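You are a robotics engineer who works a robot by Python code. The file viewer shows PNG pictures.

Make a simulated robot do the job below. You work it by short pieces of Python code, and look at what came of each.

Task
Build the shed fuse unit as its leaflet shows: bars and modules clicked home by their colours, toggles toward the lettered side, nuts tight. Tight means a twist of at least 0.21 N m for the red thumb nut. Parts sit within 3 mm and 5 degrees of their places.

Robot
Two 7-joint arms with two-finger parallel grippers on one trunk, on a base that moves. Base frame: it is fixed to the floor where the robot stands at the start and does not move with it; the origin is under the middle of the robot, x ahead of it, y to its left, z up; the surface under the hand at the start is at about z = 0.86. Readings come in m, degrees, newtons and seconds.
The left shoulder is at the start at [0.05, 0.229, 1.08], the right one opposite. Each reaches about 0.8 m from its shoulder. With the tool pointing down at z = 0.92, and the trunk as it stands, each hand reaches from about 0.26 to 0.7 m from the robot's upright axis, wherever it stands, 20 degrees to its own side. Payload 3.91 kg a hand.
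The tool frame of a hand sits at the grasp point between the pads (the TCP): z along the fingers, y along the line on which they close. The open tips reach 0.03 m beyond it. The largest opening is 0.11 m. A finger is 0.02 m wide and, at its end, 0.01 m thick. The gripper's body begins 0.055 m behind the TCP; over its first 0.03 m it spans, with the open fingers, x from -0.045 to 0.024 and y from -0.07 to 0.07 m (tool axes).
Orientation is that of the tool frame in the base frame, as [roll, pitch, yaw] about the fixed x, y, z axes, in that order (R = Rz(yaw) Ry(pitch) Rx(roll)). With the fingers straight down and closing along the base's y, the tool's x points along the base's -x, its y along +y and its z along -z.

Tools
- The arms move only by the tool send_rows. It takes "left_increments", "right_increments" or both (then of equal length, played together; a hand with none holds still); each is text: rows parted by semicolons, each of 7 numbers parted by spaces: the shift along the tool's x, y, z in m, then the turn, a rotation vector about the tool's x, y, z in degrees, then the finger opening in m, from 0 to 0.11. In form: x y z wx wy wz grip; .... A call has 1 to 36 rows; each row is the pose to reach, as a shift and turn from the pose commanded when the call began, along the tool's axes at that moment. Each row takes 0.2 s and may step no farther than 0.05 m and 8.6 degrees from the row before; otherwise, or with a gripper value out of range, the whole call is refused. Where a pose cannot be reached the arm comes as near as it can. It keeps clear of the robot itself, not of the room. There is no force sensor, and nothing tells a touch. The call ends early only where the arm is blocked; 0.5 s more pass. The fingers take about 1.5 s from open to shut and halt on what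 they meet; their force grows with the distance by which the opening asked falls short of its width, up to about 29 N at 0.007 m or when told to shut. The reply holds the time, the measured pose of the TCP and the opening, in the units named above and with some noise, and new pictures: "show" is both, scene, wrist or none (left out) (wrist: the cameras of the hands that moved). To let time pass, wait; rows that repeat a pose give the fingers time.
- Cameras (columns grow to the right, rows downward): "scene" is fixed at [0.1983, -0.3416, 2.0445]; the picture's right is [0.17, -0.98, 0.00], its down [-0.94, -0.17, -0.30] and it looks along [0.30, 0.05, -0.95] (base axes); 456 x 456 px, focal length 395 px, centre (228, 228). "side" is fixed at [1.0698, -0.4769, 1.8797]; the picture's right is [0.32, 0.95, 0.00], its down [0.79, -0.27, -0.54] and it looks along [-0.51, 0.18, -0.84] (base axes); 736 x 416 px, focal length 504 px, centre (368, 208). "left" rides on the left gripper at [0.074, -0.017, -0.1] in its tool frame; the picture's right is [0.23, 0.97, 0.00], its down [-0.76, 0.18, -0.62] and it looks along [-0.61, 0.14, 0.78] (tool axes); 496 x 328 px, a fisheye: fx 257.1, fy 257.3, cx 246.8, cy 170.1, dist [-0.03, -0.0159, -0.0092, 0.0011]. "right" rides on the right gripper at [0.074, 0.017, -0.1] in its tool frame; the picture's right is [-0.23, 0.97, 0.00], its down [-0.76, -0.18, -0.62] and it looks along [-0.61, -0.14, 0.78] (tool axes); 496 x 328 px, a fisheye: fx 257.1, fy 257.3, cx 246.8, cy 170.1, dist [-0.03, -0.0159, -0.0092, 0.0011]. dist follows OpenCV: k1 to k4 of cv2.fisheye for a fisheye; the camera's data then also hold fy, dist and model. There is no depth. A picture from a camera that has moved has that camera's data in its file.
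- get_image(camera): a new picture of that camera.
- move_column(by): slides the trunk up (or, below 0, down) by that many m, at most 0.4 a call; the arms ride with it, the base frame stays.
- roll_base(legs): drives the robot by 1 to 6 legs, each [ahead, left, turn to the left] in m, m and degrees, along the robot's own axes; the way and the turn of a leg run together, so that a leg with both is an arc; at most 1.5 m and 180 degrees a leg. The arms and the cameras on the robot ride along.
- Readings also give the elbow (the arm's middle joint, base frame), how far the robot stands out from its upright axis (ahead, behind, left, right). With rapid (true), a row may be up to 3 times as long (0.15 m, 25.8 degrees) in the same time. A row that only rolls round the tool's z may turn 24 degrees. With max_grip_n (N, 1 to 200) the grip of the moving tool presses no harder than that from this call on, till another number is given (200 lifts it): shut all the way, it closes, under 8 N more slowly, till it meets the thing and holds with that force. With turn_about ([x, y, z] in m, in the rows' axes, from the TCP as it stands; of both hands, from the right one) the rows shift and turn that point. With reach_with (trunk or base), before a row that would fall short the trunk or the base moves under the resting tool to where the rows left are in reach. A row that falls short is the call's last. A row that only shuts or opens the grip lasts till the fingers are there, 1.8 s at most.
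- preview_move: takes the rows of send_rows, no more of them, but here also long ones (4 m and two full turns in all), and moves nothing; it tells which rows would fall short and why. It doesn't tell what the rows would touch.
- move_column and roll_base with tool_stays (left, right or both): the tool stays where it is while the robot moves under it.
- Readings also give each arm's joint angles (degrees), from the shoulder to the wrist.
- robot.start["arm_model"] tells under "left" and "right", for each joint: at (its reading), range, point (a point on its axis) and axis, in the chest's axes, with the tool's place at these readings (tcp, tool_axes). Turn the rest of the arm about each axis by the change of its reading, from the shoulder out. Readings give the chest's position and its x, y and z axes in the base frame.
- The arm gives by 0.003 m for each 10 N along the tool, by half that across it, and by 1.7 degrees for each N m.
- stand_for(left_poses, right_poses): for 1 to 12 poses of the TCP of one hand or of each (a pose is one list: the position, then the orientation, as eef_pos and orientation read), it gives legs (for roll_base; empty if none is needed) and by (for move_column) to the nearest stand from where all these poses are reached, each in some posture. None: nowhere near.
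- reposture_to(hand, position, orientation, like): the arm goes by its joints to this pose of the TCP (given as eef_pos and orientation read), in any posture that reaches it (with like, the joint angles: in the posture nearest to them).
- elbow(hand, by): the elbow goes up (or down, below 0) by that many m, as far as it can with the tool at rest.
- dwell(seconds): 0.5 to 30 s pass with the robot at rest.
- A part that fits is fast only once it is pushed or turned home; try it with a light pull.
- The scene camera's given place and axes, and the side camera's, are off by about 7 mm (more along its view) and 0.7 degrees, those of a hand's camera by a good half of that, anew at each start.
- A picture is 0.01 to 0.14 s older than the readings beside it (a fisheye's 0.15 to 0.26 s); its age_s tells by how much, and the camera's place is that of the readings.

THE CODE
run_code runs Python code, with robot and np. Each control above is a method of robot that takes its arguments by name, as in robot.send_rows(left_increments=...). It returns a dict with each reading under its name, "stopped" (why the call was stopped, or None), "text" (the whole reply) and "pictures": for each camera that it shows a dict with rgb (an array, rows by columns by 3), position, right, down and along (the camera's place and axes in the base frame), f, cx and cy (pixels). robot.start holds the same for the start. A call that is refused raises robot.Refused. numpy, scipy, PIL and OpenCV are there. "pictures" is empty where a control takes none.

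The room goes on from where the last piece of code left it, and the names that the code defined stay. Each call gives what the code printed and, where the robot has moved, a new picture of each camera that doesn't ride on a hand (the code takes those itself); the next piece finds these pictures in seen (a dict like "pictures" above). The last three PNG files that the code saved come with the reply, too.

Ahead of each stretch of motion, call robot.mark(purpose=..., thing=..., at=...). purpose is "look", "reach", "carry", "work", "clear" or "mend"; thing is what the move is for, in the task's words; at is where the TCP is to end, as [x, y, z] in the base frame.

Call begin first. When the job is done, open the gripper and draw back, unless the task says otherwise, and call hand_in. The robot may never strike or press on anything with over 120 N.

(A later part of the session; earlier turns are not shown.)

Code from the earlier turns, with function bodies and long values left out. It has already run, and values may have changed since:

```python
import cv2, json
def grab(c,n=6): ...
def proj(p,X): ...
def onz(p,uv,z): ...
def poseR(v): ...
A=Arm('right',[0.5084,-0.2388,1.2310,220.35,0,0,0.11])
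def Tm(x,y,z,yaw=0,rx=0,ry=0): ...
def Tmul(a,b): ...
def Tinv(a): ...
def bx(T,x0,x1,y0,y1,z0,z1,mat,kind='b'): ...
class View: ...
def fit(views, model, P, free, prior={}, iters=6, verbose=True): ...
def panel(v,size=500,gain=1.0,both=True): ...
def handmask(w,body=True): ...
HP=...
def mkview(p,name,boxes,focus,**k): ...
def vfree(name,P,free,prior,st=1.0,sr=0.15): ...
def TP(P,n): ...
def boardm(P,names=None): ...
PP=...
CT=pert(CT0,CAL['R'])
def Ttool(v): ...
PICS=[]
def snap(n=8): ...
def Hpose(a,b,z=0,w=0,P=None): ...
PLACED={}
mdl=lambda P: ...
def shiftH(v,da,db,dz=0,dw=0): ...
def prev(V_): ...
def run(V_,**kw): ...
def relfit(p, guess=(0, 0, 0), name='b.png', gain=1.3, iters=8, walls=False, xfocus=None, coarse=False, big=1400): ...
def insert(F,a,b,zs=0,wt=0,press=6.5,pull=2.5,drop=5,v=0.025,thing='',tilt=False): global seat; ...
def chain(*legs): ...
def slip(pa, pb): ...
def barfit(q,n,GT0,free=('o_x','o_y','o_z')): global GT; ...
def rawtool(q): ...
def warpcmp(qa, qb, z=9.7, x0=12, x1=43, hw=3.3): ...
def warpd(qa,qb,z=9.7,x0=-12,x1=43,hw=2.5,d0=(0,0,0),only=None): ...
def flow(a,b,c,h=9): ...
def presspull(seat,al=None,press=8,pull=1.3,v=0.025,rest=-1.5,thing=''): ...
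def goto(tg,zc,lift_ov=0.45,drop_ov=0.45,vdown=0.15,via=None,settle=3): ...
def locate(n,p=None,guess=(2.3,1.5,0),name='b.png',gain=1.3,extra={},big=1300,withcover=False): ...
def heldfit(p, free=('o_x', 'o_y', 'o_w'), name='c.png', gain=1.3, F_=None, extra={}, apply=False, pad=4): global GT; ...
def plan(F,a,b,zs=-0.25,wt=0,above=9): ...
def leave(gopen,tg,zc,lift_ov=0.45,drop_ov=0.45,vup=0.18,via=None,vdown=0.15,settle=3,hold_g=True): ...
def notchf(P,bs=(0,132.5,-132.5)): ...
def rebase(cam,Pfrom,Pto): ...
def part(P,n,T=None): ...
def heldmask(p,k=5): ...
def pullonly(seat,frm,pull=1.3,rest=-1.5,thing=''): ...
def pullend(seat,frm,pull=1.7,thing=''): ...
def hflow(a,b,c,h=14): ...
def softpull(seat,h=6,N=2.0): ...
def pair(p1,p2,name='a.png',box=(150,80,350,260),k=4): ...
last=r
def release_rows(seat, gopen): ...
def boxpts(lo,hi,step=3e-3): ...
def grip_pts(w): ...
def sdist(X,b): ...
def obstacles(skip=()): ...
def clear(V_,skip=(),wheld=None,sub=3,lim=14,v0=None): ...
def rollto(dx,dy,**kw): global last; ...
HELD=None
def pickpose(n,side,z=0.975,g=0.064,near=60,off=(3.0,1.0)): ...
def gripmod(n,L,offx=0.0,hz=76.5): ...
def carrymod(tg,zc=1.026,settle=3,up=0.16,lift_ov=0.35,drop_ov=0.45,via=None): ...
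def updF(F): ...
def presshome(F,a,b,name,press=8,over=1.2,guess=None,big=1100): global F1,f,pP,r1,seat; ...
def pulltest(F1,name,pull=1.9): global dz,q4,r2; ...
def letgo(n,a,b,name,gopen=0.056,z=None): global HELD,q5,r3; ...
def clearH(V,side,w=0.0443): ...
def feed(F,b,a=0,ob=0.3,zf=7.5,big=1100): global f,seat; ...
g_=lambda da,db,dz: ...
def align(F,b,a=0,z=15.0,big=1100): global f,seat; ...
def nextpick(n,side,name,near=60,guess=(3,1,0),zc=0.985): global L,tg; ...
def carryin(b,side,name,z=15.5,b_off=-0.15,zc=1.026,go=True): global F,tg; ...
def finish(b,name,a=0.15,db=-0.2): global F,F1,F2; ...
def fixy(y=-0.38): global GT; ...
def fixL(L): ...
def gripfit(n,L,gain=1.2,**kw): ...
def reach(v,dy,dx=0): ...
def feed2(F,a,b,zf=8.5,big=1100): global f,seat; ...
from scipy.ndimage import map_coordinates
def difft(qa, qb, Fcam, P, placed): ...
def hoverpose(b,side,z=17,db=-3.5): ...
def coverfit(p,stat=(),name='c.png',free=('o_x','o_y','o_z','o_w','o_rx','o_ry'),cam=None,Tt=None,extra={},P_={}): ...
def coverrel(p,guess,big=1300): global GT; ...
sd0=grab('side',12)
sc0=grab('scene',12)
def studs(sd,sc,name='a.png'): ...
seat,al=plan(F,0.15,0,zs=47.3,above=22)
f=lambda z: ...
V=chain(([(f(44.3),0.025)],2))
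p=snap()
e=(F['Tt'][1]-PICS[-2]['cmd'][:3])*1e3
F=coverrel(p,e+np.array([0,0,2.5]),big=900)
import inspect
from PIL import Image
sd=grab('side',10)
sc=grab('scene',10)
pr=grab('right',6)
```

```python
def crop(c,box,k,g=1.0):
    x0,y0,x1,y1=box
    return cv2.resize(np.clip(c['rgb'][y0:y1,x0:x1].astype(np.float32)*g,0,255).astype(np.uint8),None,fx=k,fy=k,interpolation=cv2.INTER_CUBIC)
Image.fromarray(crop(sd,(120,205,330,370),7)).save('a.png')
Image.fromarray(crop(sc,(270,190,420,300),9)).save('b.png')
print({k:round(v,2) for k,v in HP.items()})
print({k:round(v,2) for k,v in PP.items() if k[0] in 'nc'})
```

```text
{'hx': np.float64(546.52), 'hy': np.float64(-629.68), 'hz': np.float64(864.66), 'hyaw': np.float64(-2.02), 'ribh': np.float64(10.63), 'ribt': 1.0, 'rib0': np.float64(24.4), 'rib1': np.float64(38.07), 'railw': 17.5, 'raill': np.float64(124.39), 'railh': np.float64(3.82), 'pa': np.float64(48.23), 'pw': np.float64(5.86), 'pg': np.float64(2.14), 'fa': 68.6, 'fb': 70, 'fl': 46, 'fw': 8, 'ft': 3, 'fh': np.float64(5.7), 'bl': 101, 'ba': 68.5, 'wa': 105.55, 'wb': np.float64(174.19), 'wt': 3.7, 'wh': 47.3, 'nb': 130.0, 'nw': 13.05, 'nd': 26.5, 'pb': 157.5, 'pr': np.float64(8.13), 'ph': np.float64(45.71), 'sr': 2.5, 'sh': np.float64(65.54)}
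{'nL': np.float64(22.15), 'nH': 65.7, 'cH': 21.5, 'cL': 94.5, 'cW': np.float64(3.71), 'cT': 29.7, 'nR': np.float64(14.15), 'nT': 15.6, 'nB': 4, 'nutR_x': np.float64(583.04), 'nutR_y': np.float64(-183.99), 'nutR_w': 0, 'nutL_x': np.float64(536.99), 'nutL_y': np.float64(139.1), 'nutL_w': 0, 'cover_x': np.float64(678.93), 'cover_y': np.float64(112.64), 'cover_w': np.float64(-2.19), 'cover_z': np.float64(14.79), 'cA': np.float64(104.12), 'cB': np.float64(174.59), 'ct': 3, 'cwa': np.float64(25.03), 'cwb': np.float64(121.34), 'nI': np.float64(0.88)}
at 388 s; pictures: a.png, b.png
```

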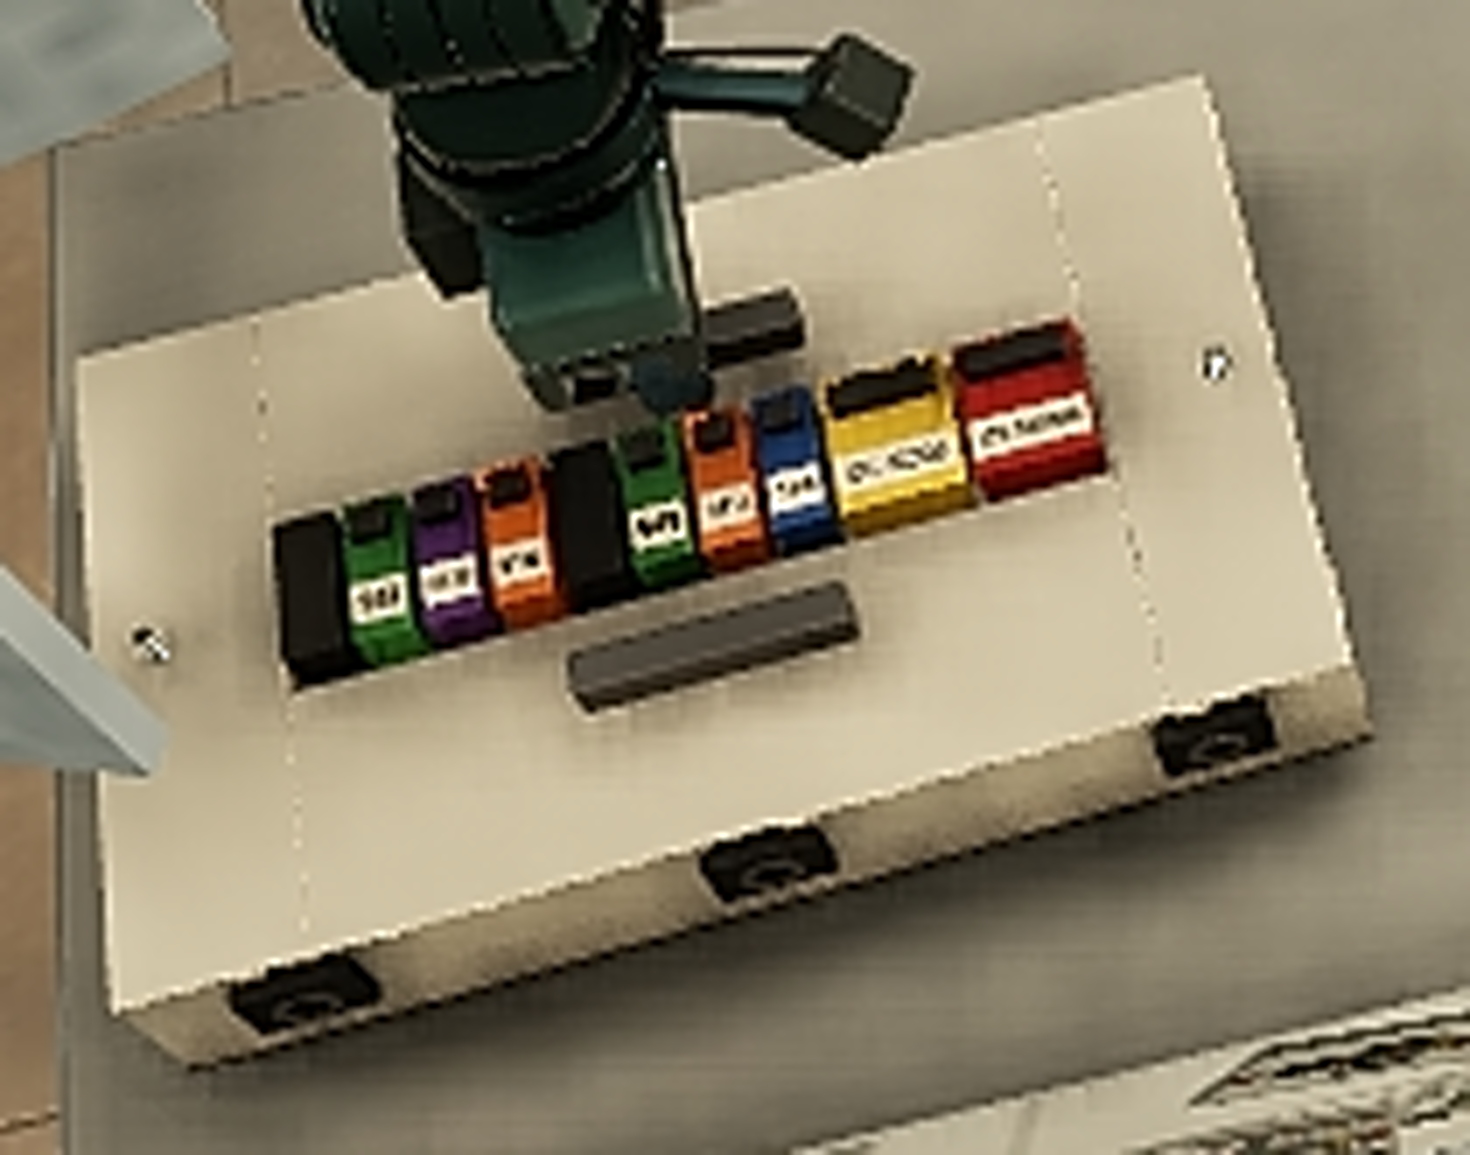

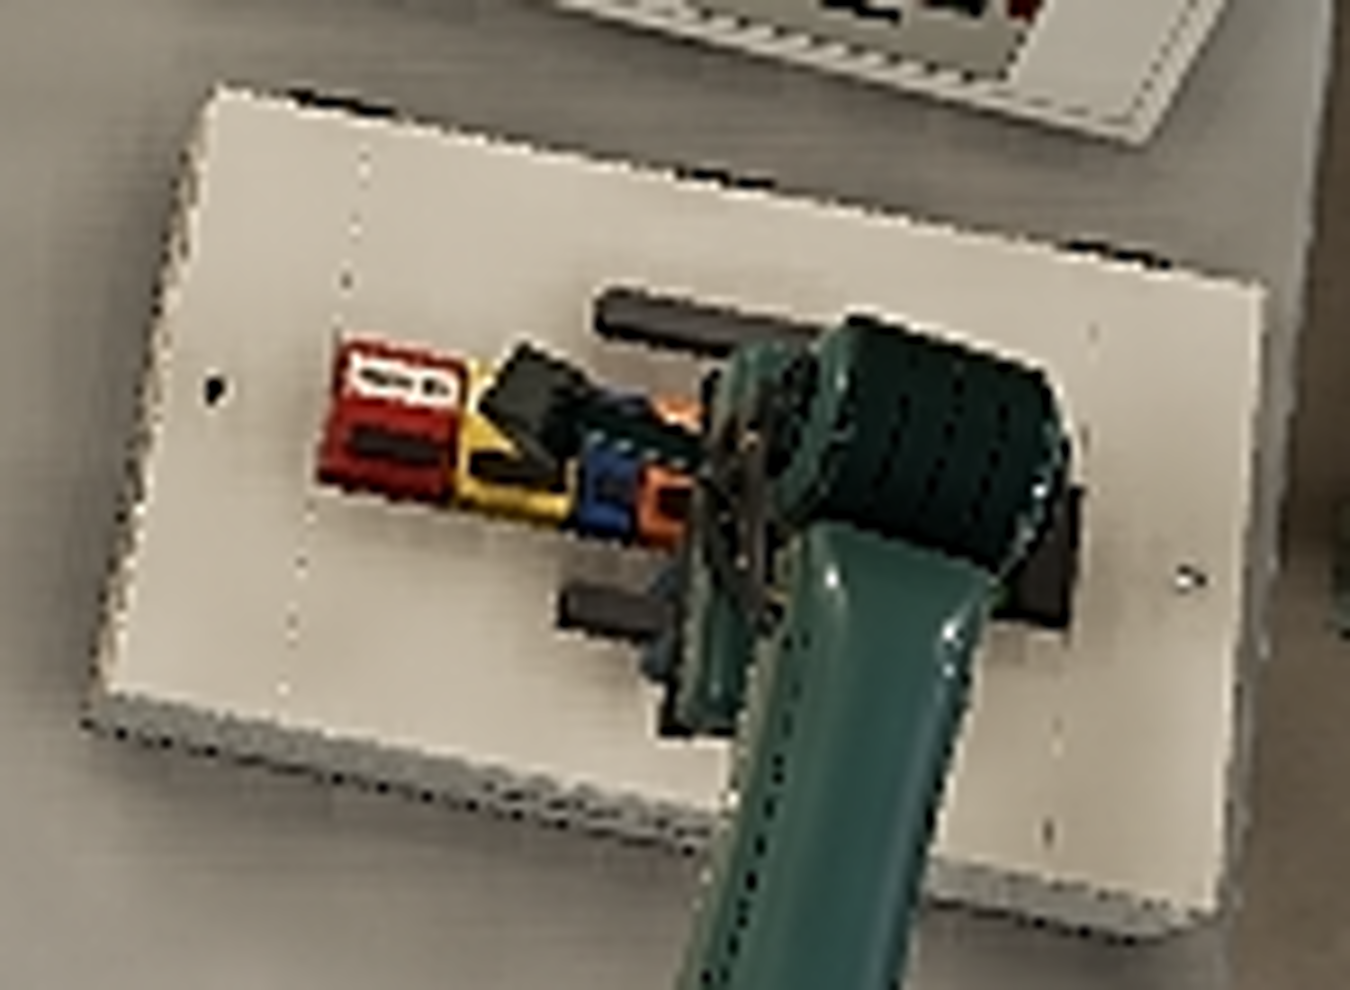

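```python
print({k:round(PP[k],2) for k in ('mH','gH','ha','hw','hl','hh','hr','hb','bz','th')})
PLACED['cover']=(0,0,50.7,0); HELD_=HELD; HELD=None; PP['ct']=3
neutral=f(50.7); neutral[6]=A.v[6]; print(np.round(neutral,4))
v0=A.v.copy(); A.v=neutral.copy()
hov=A.W(p=(0.5370-0.002,0.1391-0.001,0.945),yaw=150,g=0.05)
V=leave(0.024,hov,1.0,lift_ov=0.3)
A.v=v0
V=np.vstack([neutral,V]); print(len(V)); clear(V); prev(V)
for yaw in (150,165,175):
    t=robot.preview_move(right_increments=A.rows(np.vstack([A.W(z=1.0),A.W(p=(0.549,-0.474,0.95),yaw=yaw)])))['text']; print(yaw,t[:200])
print(np.round(V[:12],4))
```

```text
{'mH': 43.7, 'gH': 26.7, 'ha': np.float64(49.8), 'hw': np.float64(6.67), 'hl': np.float64(38.82), 'hh': np.float64(12.27), 'hr': 3.5, 'hb': np.float64(157.51), 'bz': 864.0, 'th': np.float64(7.52)}
[ 0.4952 -0.6276  0.9456 88.2968  0.      0.      0.002 ]
27
P:cover/finger -6.0@1.0; P:orangeA/finger 1.4@0.0; P:greenA/finger 1.5@0.0; P:blue/finger 8.6@0.0; P:rbar/finger 12.8@0.0; P:blankB/finger 13.6@0.0
27 rows: every row is in reach
150 every row is in reach
165 every row is in reach
175 every row is in reach
[[  0.4952  -0.6276   0.9456  88.2968   0.       0.       0.002 ]
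 [  0.4952  -0.6276   0.9456  88.2968   0.       0.       0.024 ]
 [  0.4952  -0.6276   0.9545  88.2968   0.       0.       0.024 ]
 [  0.4952  -0.6276   0.9801  88.297    0.       0.       0.024 ]
 [  0.4958  -0.6158   0.9978  89.2527   0.       0.       0.0244]
 [  0.4976  -0.5807   1.      92.0773   0.       0.       0.0256]
 [  0.5     -0.534    1.      95.8373   0.       0.       0.0272]
 [  0.5025  -0.4874   1.      99.5973   0.       0.       0.0288]
 [  0.5049  -0.4407   1.     103.3573   0.       0.       0.0303]
 [  0.5073  -0.3941   1.     107.1173   0.       0.       0.0319]
 [  0.5097  -0.3474   1.     110.8773   0.       0.       0.0335]
 [  0.5122  -0.3007   1.     114.6373   0.       0.       0.0351]]
at 388 s; pictures: scene, side
```

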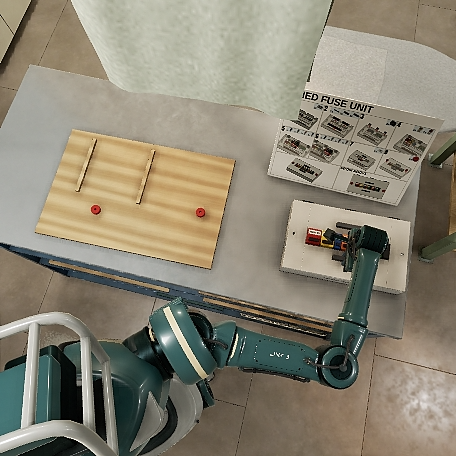

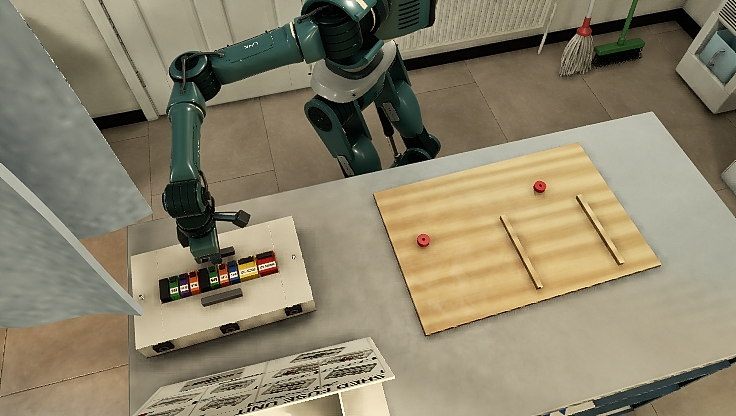

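```python
robot.mark(purpose='clear',thing='cover',at=[0.4958,-0.6158,0.998])
r=A.send(V[:5]) if 0 else None
robot.mark(purpose='reach',thing='red thumb nut',at=[0.536,0.138,0.90])
r=run(V)
p=snap(8); sd=grab('side',6)
Image.fromarray(crop(p,(0,0,496,328),2.8,1.2)).save('a.png')
Image.fromarray(crop(sd,(120,205,330,370),6)).save('b.png')
print(r["right joints allow a turn about the tool's z of"])
```

```text
t 393.5 cmd [  0.535    0.1381   0.945  150.       0.       0.       0.05  ] err mm [-0.6 -0.3  0.8] deg [-0.31  0.06  0.1 ] w 0.0495 
   q [89.5, 24.7, -100.9, 73.5, -87.1, 79.6, -61.2] elb [0.5083, -0.1591, 1.1917] chest z 1.1967
[230.0, -110.0]
at 394 s; pictures: scene, side, a.png, b.png
```

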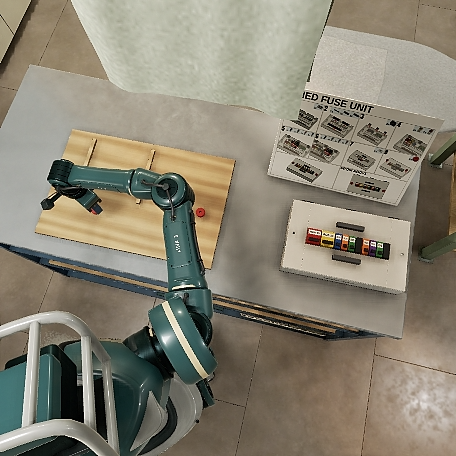

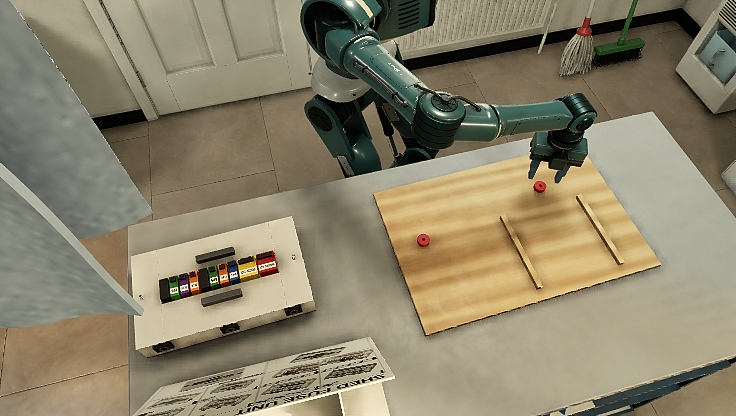

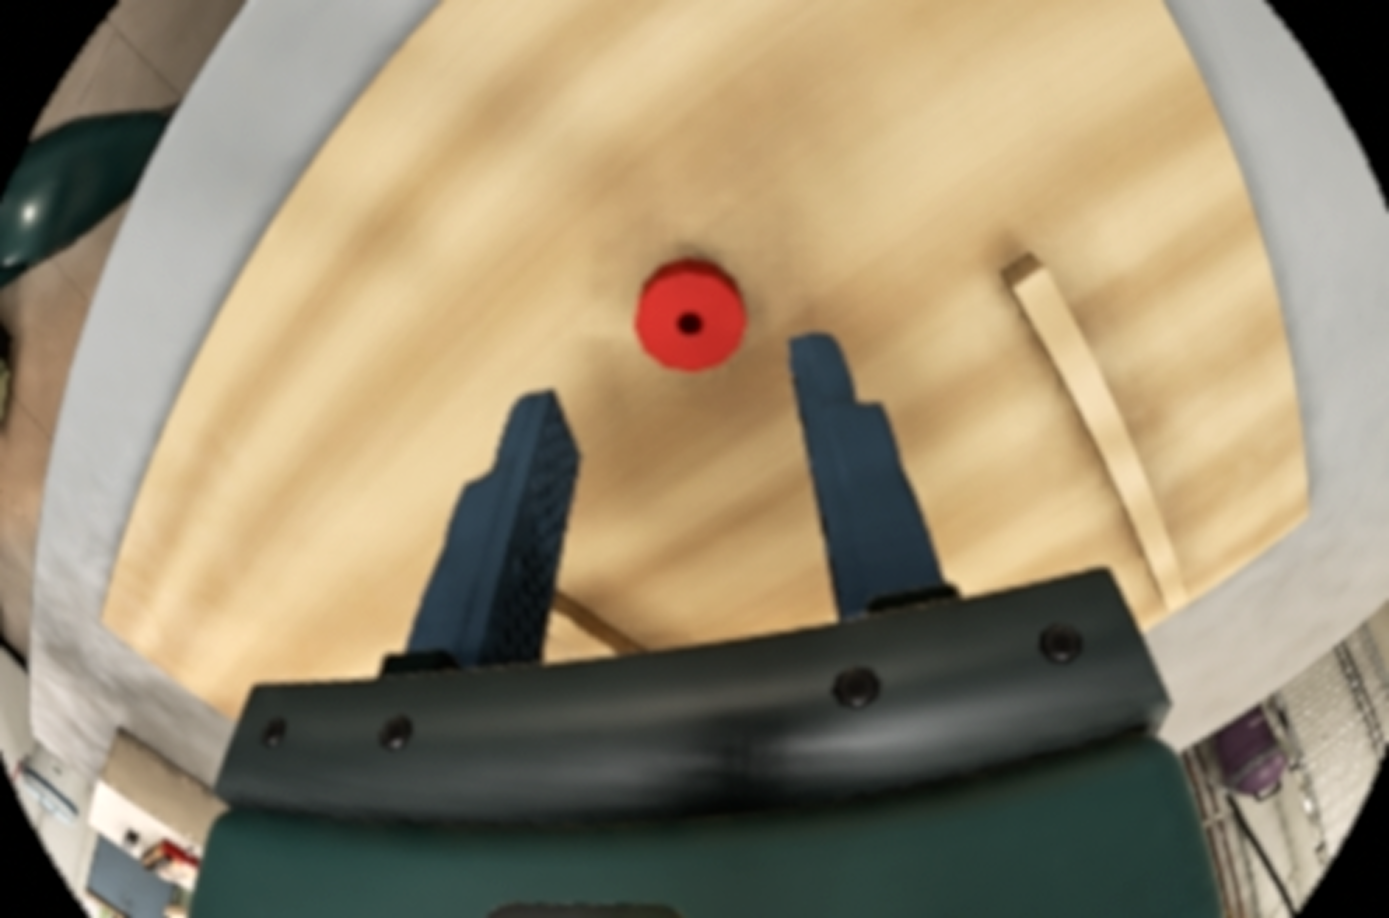

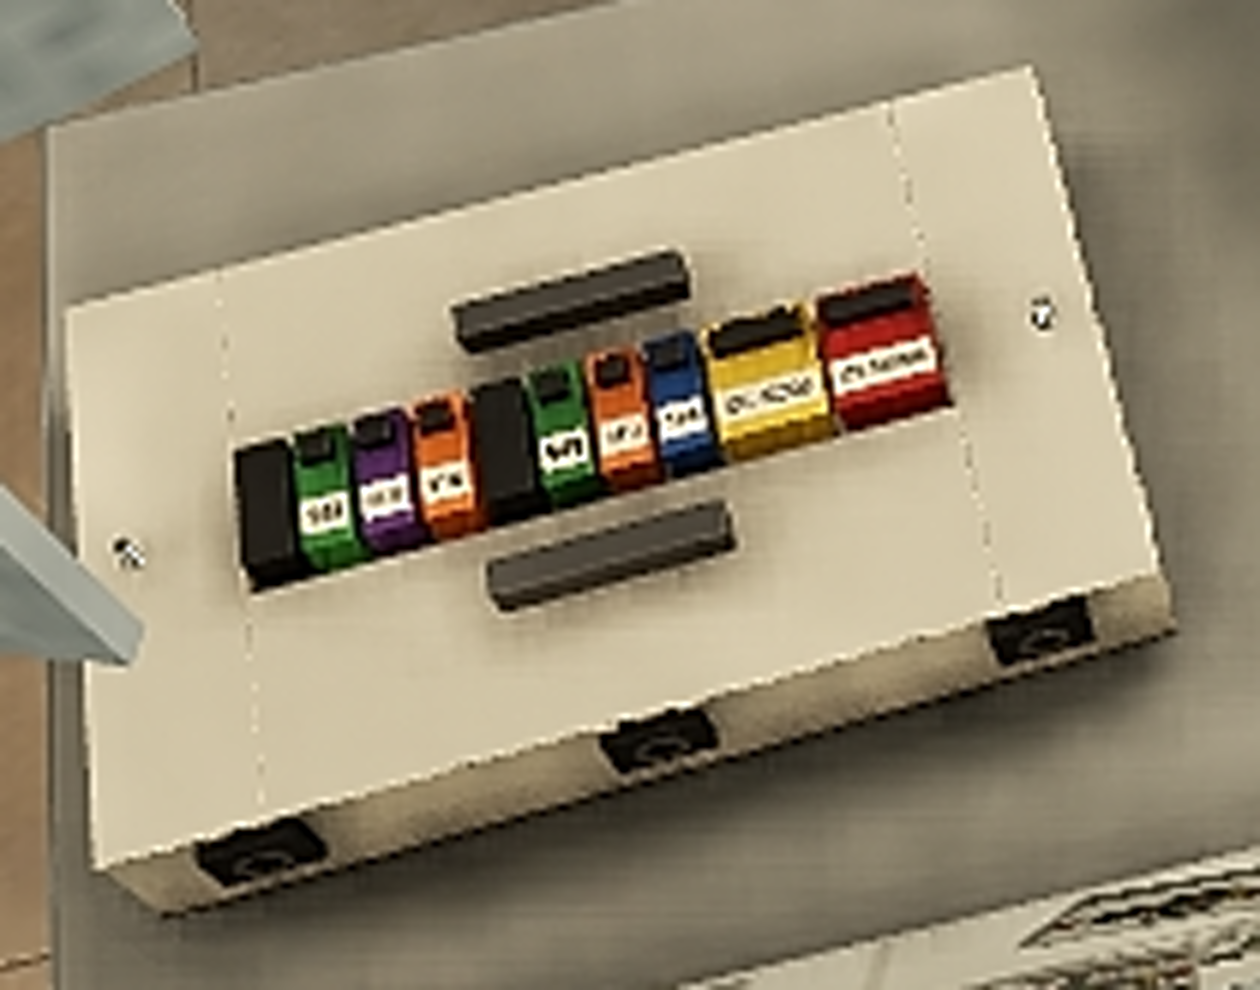

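```python
p=snap(16)
Image.fromarray(crop(p,(216,82,276,142),18,1.1)).save('a.png')
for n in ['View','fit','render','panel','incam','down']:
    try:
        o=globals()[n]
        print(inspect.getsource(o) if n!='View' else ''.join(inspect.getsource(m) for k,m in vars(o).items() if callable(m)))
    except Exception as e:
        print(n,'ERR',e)
print(CT['position'],CT['along'],CT['right'],CT['down'])
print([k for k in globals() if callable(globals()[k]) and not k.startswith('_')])
```

```text
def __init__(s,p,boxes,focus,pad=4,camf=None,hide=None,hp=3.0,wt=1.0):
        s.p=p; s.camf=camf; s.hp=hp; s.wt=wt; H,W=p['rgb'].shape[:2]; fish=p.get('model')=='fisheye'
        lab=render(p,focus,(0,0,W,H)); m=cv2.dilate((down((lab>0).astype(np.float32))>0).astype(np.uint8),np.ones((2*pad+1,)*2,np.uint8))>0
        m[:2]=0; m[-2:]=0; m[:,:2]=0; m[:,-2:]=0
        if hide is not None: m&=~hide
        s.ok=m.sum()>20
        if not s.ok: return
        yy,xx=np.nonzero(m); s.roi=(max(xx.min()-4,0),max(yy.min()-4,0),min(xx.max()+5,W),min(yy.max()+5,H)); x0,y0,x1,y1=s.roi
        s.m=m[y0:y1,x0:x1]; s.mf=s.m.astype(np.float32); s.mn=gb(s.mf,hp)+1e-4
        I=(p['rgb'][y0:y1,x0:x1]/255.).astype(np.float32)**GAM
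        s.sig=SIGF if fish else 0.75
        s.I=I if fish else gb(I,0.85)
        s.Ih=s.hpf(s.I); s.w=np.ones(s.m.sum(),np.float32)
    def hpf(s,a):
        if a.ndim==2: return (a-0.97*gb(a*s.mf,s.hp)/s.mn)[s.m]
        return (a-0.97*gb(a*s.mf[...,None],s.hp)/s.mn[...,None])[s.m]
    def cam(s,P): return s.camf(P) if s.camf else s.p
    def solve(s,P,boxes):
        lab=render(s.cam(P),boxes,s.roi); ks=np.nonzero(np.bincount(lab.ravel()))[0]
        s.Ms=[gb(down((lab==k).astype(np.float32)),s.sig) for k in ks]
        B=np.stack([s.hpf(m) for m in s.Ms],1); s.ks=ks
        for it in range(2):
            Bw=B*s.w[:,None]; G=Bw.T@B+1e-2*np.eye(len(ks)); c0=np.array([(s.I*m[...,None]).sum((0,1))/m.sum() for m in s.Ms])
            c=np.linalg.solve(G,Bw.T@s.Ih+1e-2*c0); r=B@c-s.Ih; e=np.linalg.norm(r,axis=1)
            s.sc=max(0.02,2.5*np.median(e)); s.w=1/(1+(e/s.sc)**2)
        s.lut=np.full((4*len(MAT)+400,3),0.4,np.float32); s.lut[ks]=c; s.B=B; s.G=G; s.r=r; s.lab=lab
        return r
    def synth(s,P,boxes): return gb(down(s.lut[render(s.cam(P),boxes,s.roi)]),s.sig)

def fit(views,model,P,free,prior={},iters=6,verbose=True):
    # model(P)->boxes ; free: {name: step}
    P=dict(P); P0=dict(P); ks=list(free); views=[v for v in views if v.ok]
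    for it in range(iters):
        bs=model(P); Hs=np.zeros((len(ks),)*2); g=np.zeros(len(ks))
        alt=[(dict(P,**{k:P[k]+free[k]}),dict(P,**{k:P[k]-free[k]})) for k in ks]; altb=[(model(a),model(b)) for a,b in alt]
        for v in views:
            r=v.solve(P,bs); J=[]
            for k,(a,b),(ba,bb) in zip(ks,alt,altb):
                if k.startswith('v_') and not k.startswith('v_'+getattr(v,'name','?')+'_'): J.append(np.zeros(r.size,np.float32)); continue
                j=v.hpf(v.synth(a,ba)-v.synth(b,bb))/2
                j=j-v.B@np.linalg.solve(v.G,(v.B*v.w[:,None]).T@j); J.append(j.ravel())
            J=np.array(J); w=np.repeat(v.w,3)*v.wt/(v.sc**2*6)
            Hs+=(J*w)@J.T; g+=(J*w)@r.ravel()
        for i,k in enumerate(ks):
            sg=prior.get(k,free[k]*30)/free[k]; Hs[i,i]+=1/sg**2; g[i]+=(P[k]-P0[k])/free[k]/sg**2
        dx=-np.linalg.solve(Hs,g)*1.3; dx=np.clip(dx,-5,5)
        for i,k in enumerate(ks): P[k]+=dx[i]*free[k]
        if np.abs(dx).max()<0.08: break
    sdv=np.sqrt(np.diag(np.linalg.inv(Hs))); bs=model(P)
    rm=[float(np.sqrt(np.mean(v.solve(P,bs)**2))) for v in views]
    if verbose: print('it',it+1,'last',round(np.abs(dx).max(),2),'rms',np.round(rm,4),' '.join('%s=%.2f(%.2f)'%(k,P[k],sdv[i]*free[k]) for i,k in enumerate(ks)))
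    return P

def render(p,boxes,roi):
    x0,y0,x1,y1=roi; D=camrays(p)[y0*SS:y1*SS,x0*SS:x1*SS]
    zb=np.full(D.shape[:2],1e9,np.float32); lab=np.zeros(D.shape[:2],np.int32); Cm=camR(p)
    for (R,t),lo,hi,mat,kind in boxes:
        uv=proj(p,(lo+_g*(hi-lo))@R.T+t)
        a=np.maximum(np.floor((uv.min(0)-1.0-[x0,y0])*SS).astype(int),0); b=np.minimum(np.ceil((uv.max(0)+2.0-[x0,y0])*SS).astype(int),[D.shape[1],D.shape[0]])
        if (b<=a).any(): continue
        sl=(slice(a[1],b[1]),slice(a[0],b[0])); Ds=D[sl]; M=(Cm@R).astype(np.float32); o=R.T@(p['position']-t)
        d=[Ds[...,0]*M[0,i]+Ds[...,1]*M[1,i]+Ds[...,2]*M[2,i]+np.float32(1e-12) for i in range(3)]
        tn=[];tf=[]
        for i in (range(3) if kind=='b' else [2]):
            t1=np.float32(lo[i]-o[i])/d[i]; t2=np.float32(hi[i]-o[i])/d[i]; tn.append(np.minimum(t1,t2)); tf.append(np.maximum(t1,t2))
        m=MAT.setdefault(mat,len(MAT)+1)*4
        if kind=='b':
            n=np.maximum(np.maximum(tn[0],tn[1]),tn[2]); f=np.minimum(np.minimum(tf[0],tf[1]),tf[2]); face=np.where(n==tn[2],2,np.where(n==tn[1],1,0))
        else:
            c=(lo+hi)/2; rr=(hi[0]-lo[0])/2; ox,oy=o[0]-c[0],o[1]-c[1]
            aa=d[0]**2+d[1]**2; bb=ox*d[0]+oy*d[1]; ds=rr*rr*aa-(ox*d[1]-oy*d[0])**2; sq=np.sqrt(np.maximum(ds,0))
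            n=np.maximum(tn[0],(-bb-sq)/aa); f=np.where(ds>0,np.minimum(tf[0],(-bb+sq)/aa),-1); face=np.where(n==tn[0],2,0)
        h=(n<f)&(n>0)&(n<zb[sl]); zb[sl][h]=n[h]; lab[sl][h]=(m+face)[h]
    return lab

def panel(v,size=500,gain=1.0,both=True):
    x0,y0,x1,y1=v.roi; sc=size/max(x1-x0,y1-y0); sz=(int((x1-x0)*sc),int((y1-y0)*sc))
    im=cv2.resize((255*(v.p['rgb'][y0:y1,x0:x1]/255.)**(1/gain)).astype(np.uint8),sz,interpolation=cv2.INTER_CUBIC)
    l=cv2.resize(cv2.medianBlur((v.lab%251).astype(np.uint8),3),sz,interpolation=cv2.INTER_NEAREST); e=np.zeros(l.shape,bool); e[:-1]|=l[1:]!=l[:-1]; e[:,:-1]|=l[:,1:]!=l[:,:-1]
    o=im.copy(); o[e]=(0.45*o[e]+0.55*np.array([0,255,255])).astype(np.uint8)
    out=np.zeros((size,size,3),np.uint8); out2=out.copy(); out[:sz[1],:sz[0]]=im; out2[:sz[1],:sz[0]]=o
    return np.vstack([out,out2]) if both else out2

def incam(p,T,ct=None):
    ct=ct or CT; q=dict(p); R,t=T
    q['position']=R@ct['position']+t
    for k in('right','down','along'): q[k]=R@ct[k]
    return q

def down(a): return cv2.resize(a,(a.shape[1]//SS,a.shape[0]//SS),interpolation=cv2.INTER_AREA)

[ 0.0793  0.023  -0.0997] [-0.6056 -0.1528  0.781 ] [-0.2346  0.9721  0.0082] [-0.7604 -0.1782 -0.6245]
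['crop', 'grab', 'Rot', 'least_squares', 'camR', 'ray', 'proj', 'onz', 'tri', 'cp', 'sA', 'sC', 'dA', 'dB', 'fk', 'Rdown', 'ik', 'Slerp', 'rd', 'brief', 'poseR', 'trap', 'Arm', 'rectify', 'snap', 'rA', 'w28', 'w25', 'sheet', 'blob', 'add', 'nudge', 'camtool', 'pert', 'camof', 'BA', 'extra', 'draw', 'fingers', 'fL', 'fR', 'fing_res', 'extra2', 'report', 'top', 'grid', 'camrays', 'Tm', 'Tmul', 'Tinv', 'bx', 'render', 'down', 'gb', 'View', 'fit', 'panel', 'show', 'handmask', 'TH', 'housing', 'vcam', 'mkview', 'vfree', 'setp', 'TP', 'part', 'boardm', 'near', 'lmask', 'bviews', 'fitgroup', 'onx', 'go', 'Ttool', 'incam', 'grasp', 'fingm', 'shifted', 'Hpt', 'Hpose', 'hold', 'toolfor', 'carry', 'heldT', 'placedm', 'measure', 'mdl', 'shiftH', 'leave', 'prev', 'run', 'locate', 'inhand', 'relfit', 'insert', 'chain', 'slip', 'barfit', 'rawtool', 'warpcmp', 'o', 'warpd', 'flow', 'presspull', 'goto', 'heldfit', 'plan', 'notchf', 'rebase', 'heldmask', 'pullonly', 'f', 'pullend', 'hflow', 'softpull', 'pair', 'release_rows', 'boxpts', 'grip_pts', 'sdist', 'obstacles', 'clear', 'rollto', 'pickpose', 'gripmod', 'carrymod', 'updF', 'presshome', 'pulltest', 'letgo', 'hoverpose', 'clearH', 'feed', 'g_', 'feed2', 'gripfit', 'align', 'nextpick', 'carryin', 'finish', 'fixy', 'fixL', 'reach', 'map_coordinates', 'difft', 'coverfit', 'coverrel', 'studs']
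at 394 s; pictures: a.png
```

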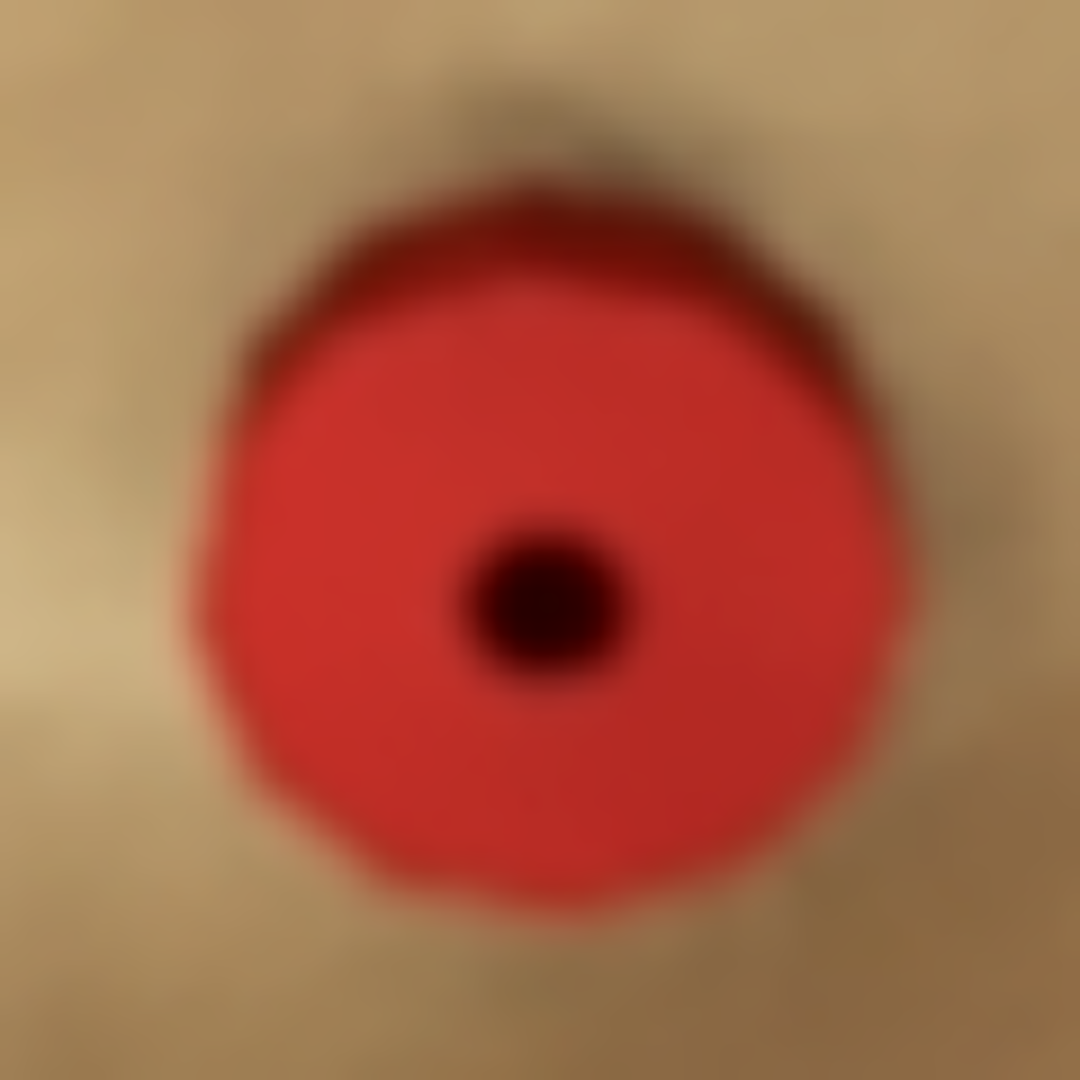

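```python
_part3=part
def part(P,n,T=None):
    if n[:3]!='nut': return _part3(P,n,T)
    T=TP(P,n) if T is None else T; g=P.get; r=g('nA'); h=r*np.tan(np.radians(15))
    b=[bx(Tmul(T,Tm(0,0,0,30*i)),-r,r,-h,h,g('nB'),g('nT'),'nut') for i in range(6)]
    return b+[bx(T,-g('nh'),g('nh'),-g('nh'),g('nh'),g('nT')-1,g('nT')+.05,'nuth','c')]
PP.update(nA=13.9,nh=3.0)
# contour of the top face
def nutcontour(p,c,z,name='a.png'):
    I=p['rgb'].astype(np.float32); red=(I[...,0]-I[...,1])/(I[...,0]+I[...,1]+1)
    th=np.radians(np.arange(0,360,2)); rr=np.arange(9,19,.05)
    X=np.stack([c[0]+rr[None]*np.cos(th)[:,None],c[1]+rr[None]*np.sin(th)[:,None],np.full((len(th),len(rr)),z)],-1)/1e3
    uv=proj(p,X); G=map_coordinates(I[...,1],[uv[...,1],uv[...,0]],order=3); R_=map_coordinates(I[...,0],[uv[...,1],uv[...,0]],order=3)
    return th,rr,G,R_
I=p['rgb'].astype(float); sub=I[105:125,236:256,0]; w_=np.clip(130-sub,0,None); yy,xx=np.mgrid[105:125,236:256]; u=np.array([(w_*xx).sum(),(w_*yy).sum()])/w_.sum(); print(u)
for z in (0.8776,0.8796,0.8816): print(z,np.round(onz(p,u,z)*1e3,2) if 1 else 0)
```

```text
[245.9383 115.2309]
0.8776 [536.62 139.04 877.6 ]
0.8796 [535.92 139.74 879.6 ]
0.8816 [535.21 140.45 881.6 ]
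at 394 s; pictures: none, as the robot has not moved
```

```python
def nutfit(p,n,P,free=('x','y','w'),extra={},name='b.png',stat=lambda P:[],verbose=True,w0=None):
    best=None; hm=handmask(p['w'])
    for w in ([0,10,20] if w0 is None else [w0]):
        Q=dict(P); Q[n+'_w']=w
        for k in free: Q.setdefault(n+'_'+k,0.)
        v=View(p,None,part(Q,n),hide=hm,hp=2.5,pad=4)
        Q=fit([v],lambda P:stat(P)+part(P,n),Q,{n+'_'+k:(2 if k=='w' else .2) for k in free}|extra,iters=10,verbose=verbose)
        rm=np.sqrt(np.mean(v.r**2))
        if best is None or rm<best[0]: best=(rm,Q,v)
    a=panel(best[2],600,1.2); Image.fromarray(np.hstack([a[:600],a[600:]])).save(name); return best[1]
P=dict(PP,nutL_x=535.9,nutL_y=139.7)
Q=nutfit(p,'nutL',P,extra={'nA':.2,'nB':.4,'nh':.2})
# board edges -> camera height
P=dict(PP); brd=[boardm(PP,['nutL'])[0]]
v=mkview(p,'h',None,brd,hide=handmask(p['w']),hp=3,pad=5); free={}; prior={}; vfree('h',P,free,prior,4,0.3)
P2=fit([v],lambda P:brd,P,free,prior,iters=8)
cg=v.cam(P2); print(np.round((cg['position']-p['position'])*1e3,2))
```

```text
it 4 last 0.03 rms [0.0115] nutL_x=535.87(0.05) nutL_y=139.82(0.05) nutL_w=4.38(1.11) nA=13.95(0.05) nB=5.26(0.31) nh=3.17(0.07)
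it 6 last 0.05 rms [0.0114] nutL_x=535.87(0.05) nutL_y=139.83(0.05) nutL_w=4.48(1.09) nA=13.95(0.05) nB=5.28(0.31) nh=3.18(0.07)
it 10 last 0.62 rms [0.0137] nutL_x=535.85(0.06) nutL_y=139.83(0.06) nutL_w=16.96(1.39) nA=13.97(0.06) nB=5.42(0.41) nh=3.18(0.08)
it 8 last 1.04 rms [0.0153] v_h_0=2.61(0.32) v_h_1=-1.51(0.52) v_h_2=-0.12(0.13) v_h_3=-0.32(0.08) v_h_4=-0.43(0.04) v_h_5=-0.20(0.06)
[ 0.89  2.75 -0.88]
at 394 s; pictures: b.png
```

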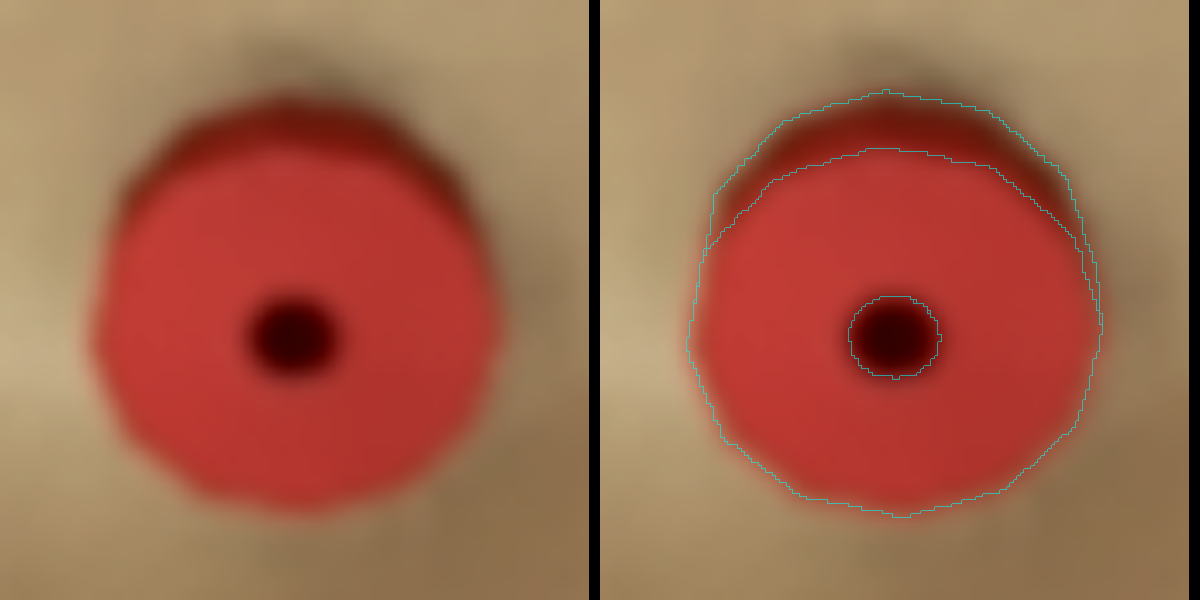

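```python
AX=np.array([-1.65,-0.75])   # true roll axis in the camera-modelled tool frame, mm
def tcpfor(c,yaw,z,g):
    v=A.W(p=(0,0,z),yaw=yaw,g=g); v[4]=v[5]=0; R=poseR(v); v[:2]=(np.array(c)-R[:2,:2]@AX)/1e3; return v
PP.update({k:Q[k] for k in('nA','nB','nh')}); p_hov=p; Q_hov=Q
tg=tcpfor((Q['nutL_x'],Q['nutL_y']),154.4,0.8985,0.04); print(np.round(tg,4))
V=A.traj([(tg,0.12)]); V=np.vstack([V]+[V[-1]]*3)
robot.mark(purpose='reach',thing='red thumb nut',at=list(np.round(tg[:3],4)))
r=run(V); p=snap(12)
Q2=nutfit(p,'nutL',Q,free=('x','y','w'),w0=4.4)
Q3=nutfit(p,'nutL',Q2,free=('x','y','z','w'),w0=4.4,extra={'nB':.4})
Image.fromarray(crop(p,(150,80,350,260),6,1.2)).save('a.png')
def intool(Q,n,v=None): 
    T=Tmul(Tinv(Ttool(A.v if v is None else v)),TP(Q,n)); return T[1]*1e3
print(intool(Q2,'nutL'),intool(Q3,'nutL'))
```

```text
[  0.5347   0.1412   0.8985 154.4      0.       0.       0.04  ]
t 395.3 cmd [  0.5347   0.1412   0.8985 154.4      0.       0.       0.04  ] err mm [-0.1  0.9 -0.1] deg [-0.4   0.08 -0.  ] w 0.0396 
   q [84.8, 22.7, -102.2, 69.8, -89.5, 75.4, -66.5] elb [0.5063, -0.1461, 1.1656] chest z 1.1967
it 4 last 0.03 rms [0.0121] nutL_x=536.05(0.05) nutL_y=138.92(0.06) nutL_w=3.51(1.23)
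it 6 last 0.04 rms [0.0118] nutL_x=535.94(0.17) nutL_y=139.02(0.16) nutL_z=0.30(0.29) nutL_w=3.78(1.30) nB=5.00(0.24)
[-2.2007 -1.4879 34.5   ] [-2.0621 -1.4518 34.1965]
at 395 s; pictures: scene, side, b.png, a.png
```

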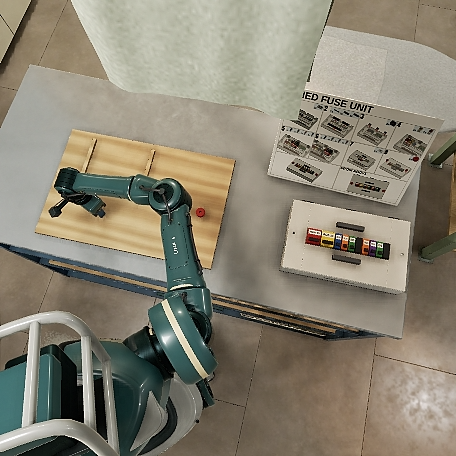

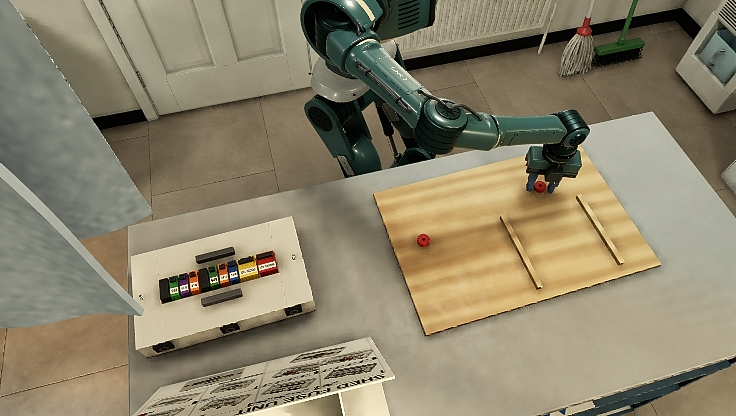

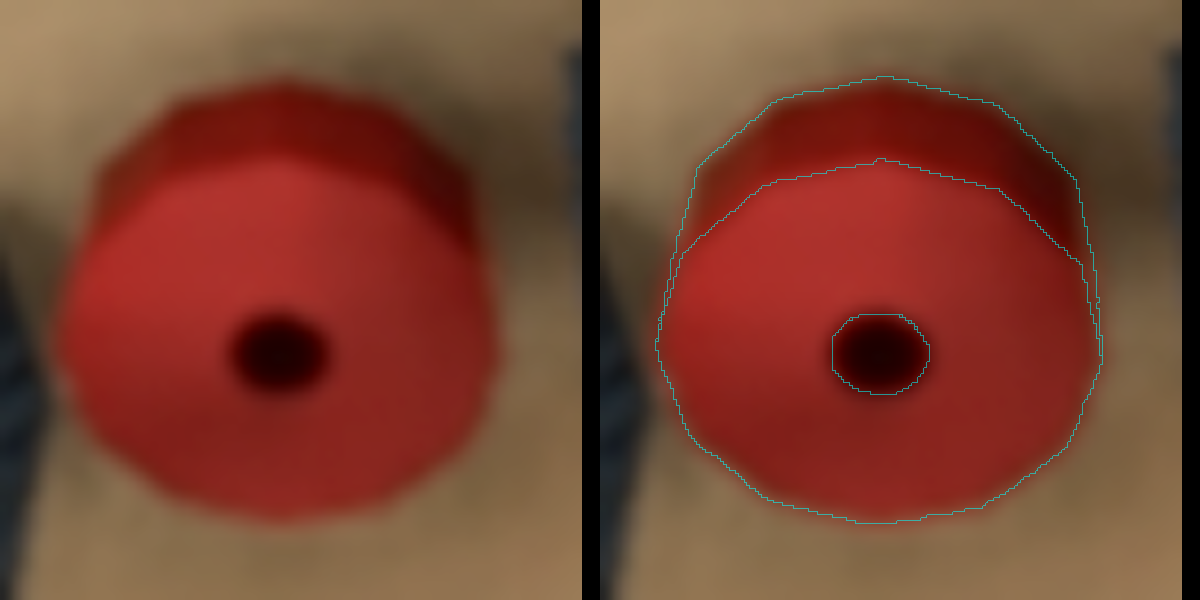

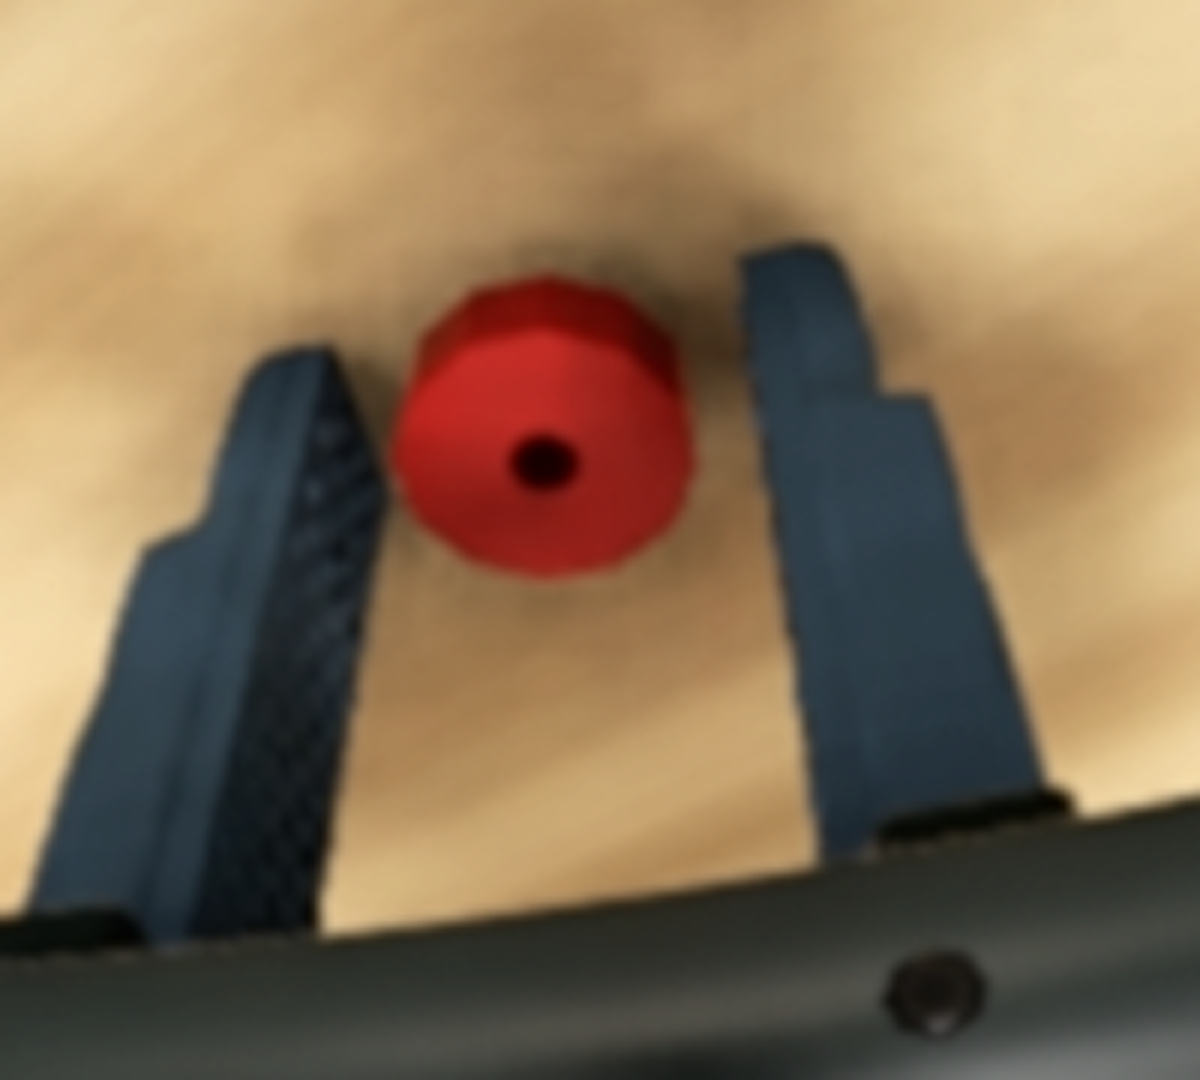

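```python
c=A.W(g=0.020); r=A.send(np.vstack([c,c,c])); p=snap(12)
Q4=nutfit(p,'nutL',dict(Q2,nB=5.1),free=('x','y','w'),w0=4)
print(intool(Q4,'nutL'))
Image.fromarray(crop(p,(150,80,350,260),6,1.2)).save('a.png')
```

```text
t 396.5 cmd [  0.5347   0.1412   0.8985 154.4      0.       0.       0.02  ] err mm [-0.2  1.  -0.2] deg [-0.4   0.08 -0.  ] w 0.027 
   q [84.8, 22.7, -102.2, 69.8, -89.5, 75.4, -66.5] elb [0.5063, -0.1461, 1.1656] chest z 1.1967
it 5 last 0.04 rms [0.0096] nutL_x=536.48(0.07) nutL_y=139.42(0.08) nutL_w=4.07(1.67)
[-2.3729 -0.8555 34.5   ]
at 397 s; pictures: scene, side, b.png, a.png
```

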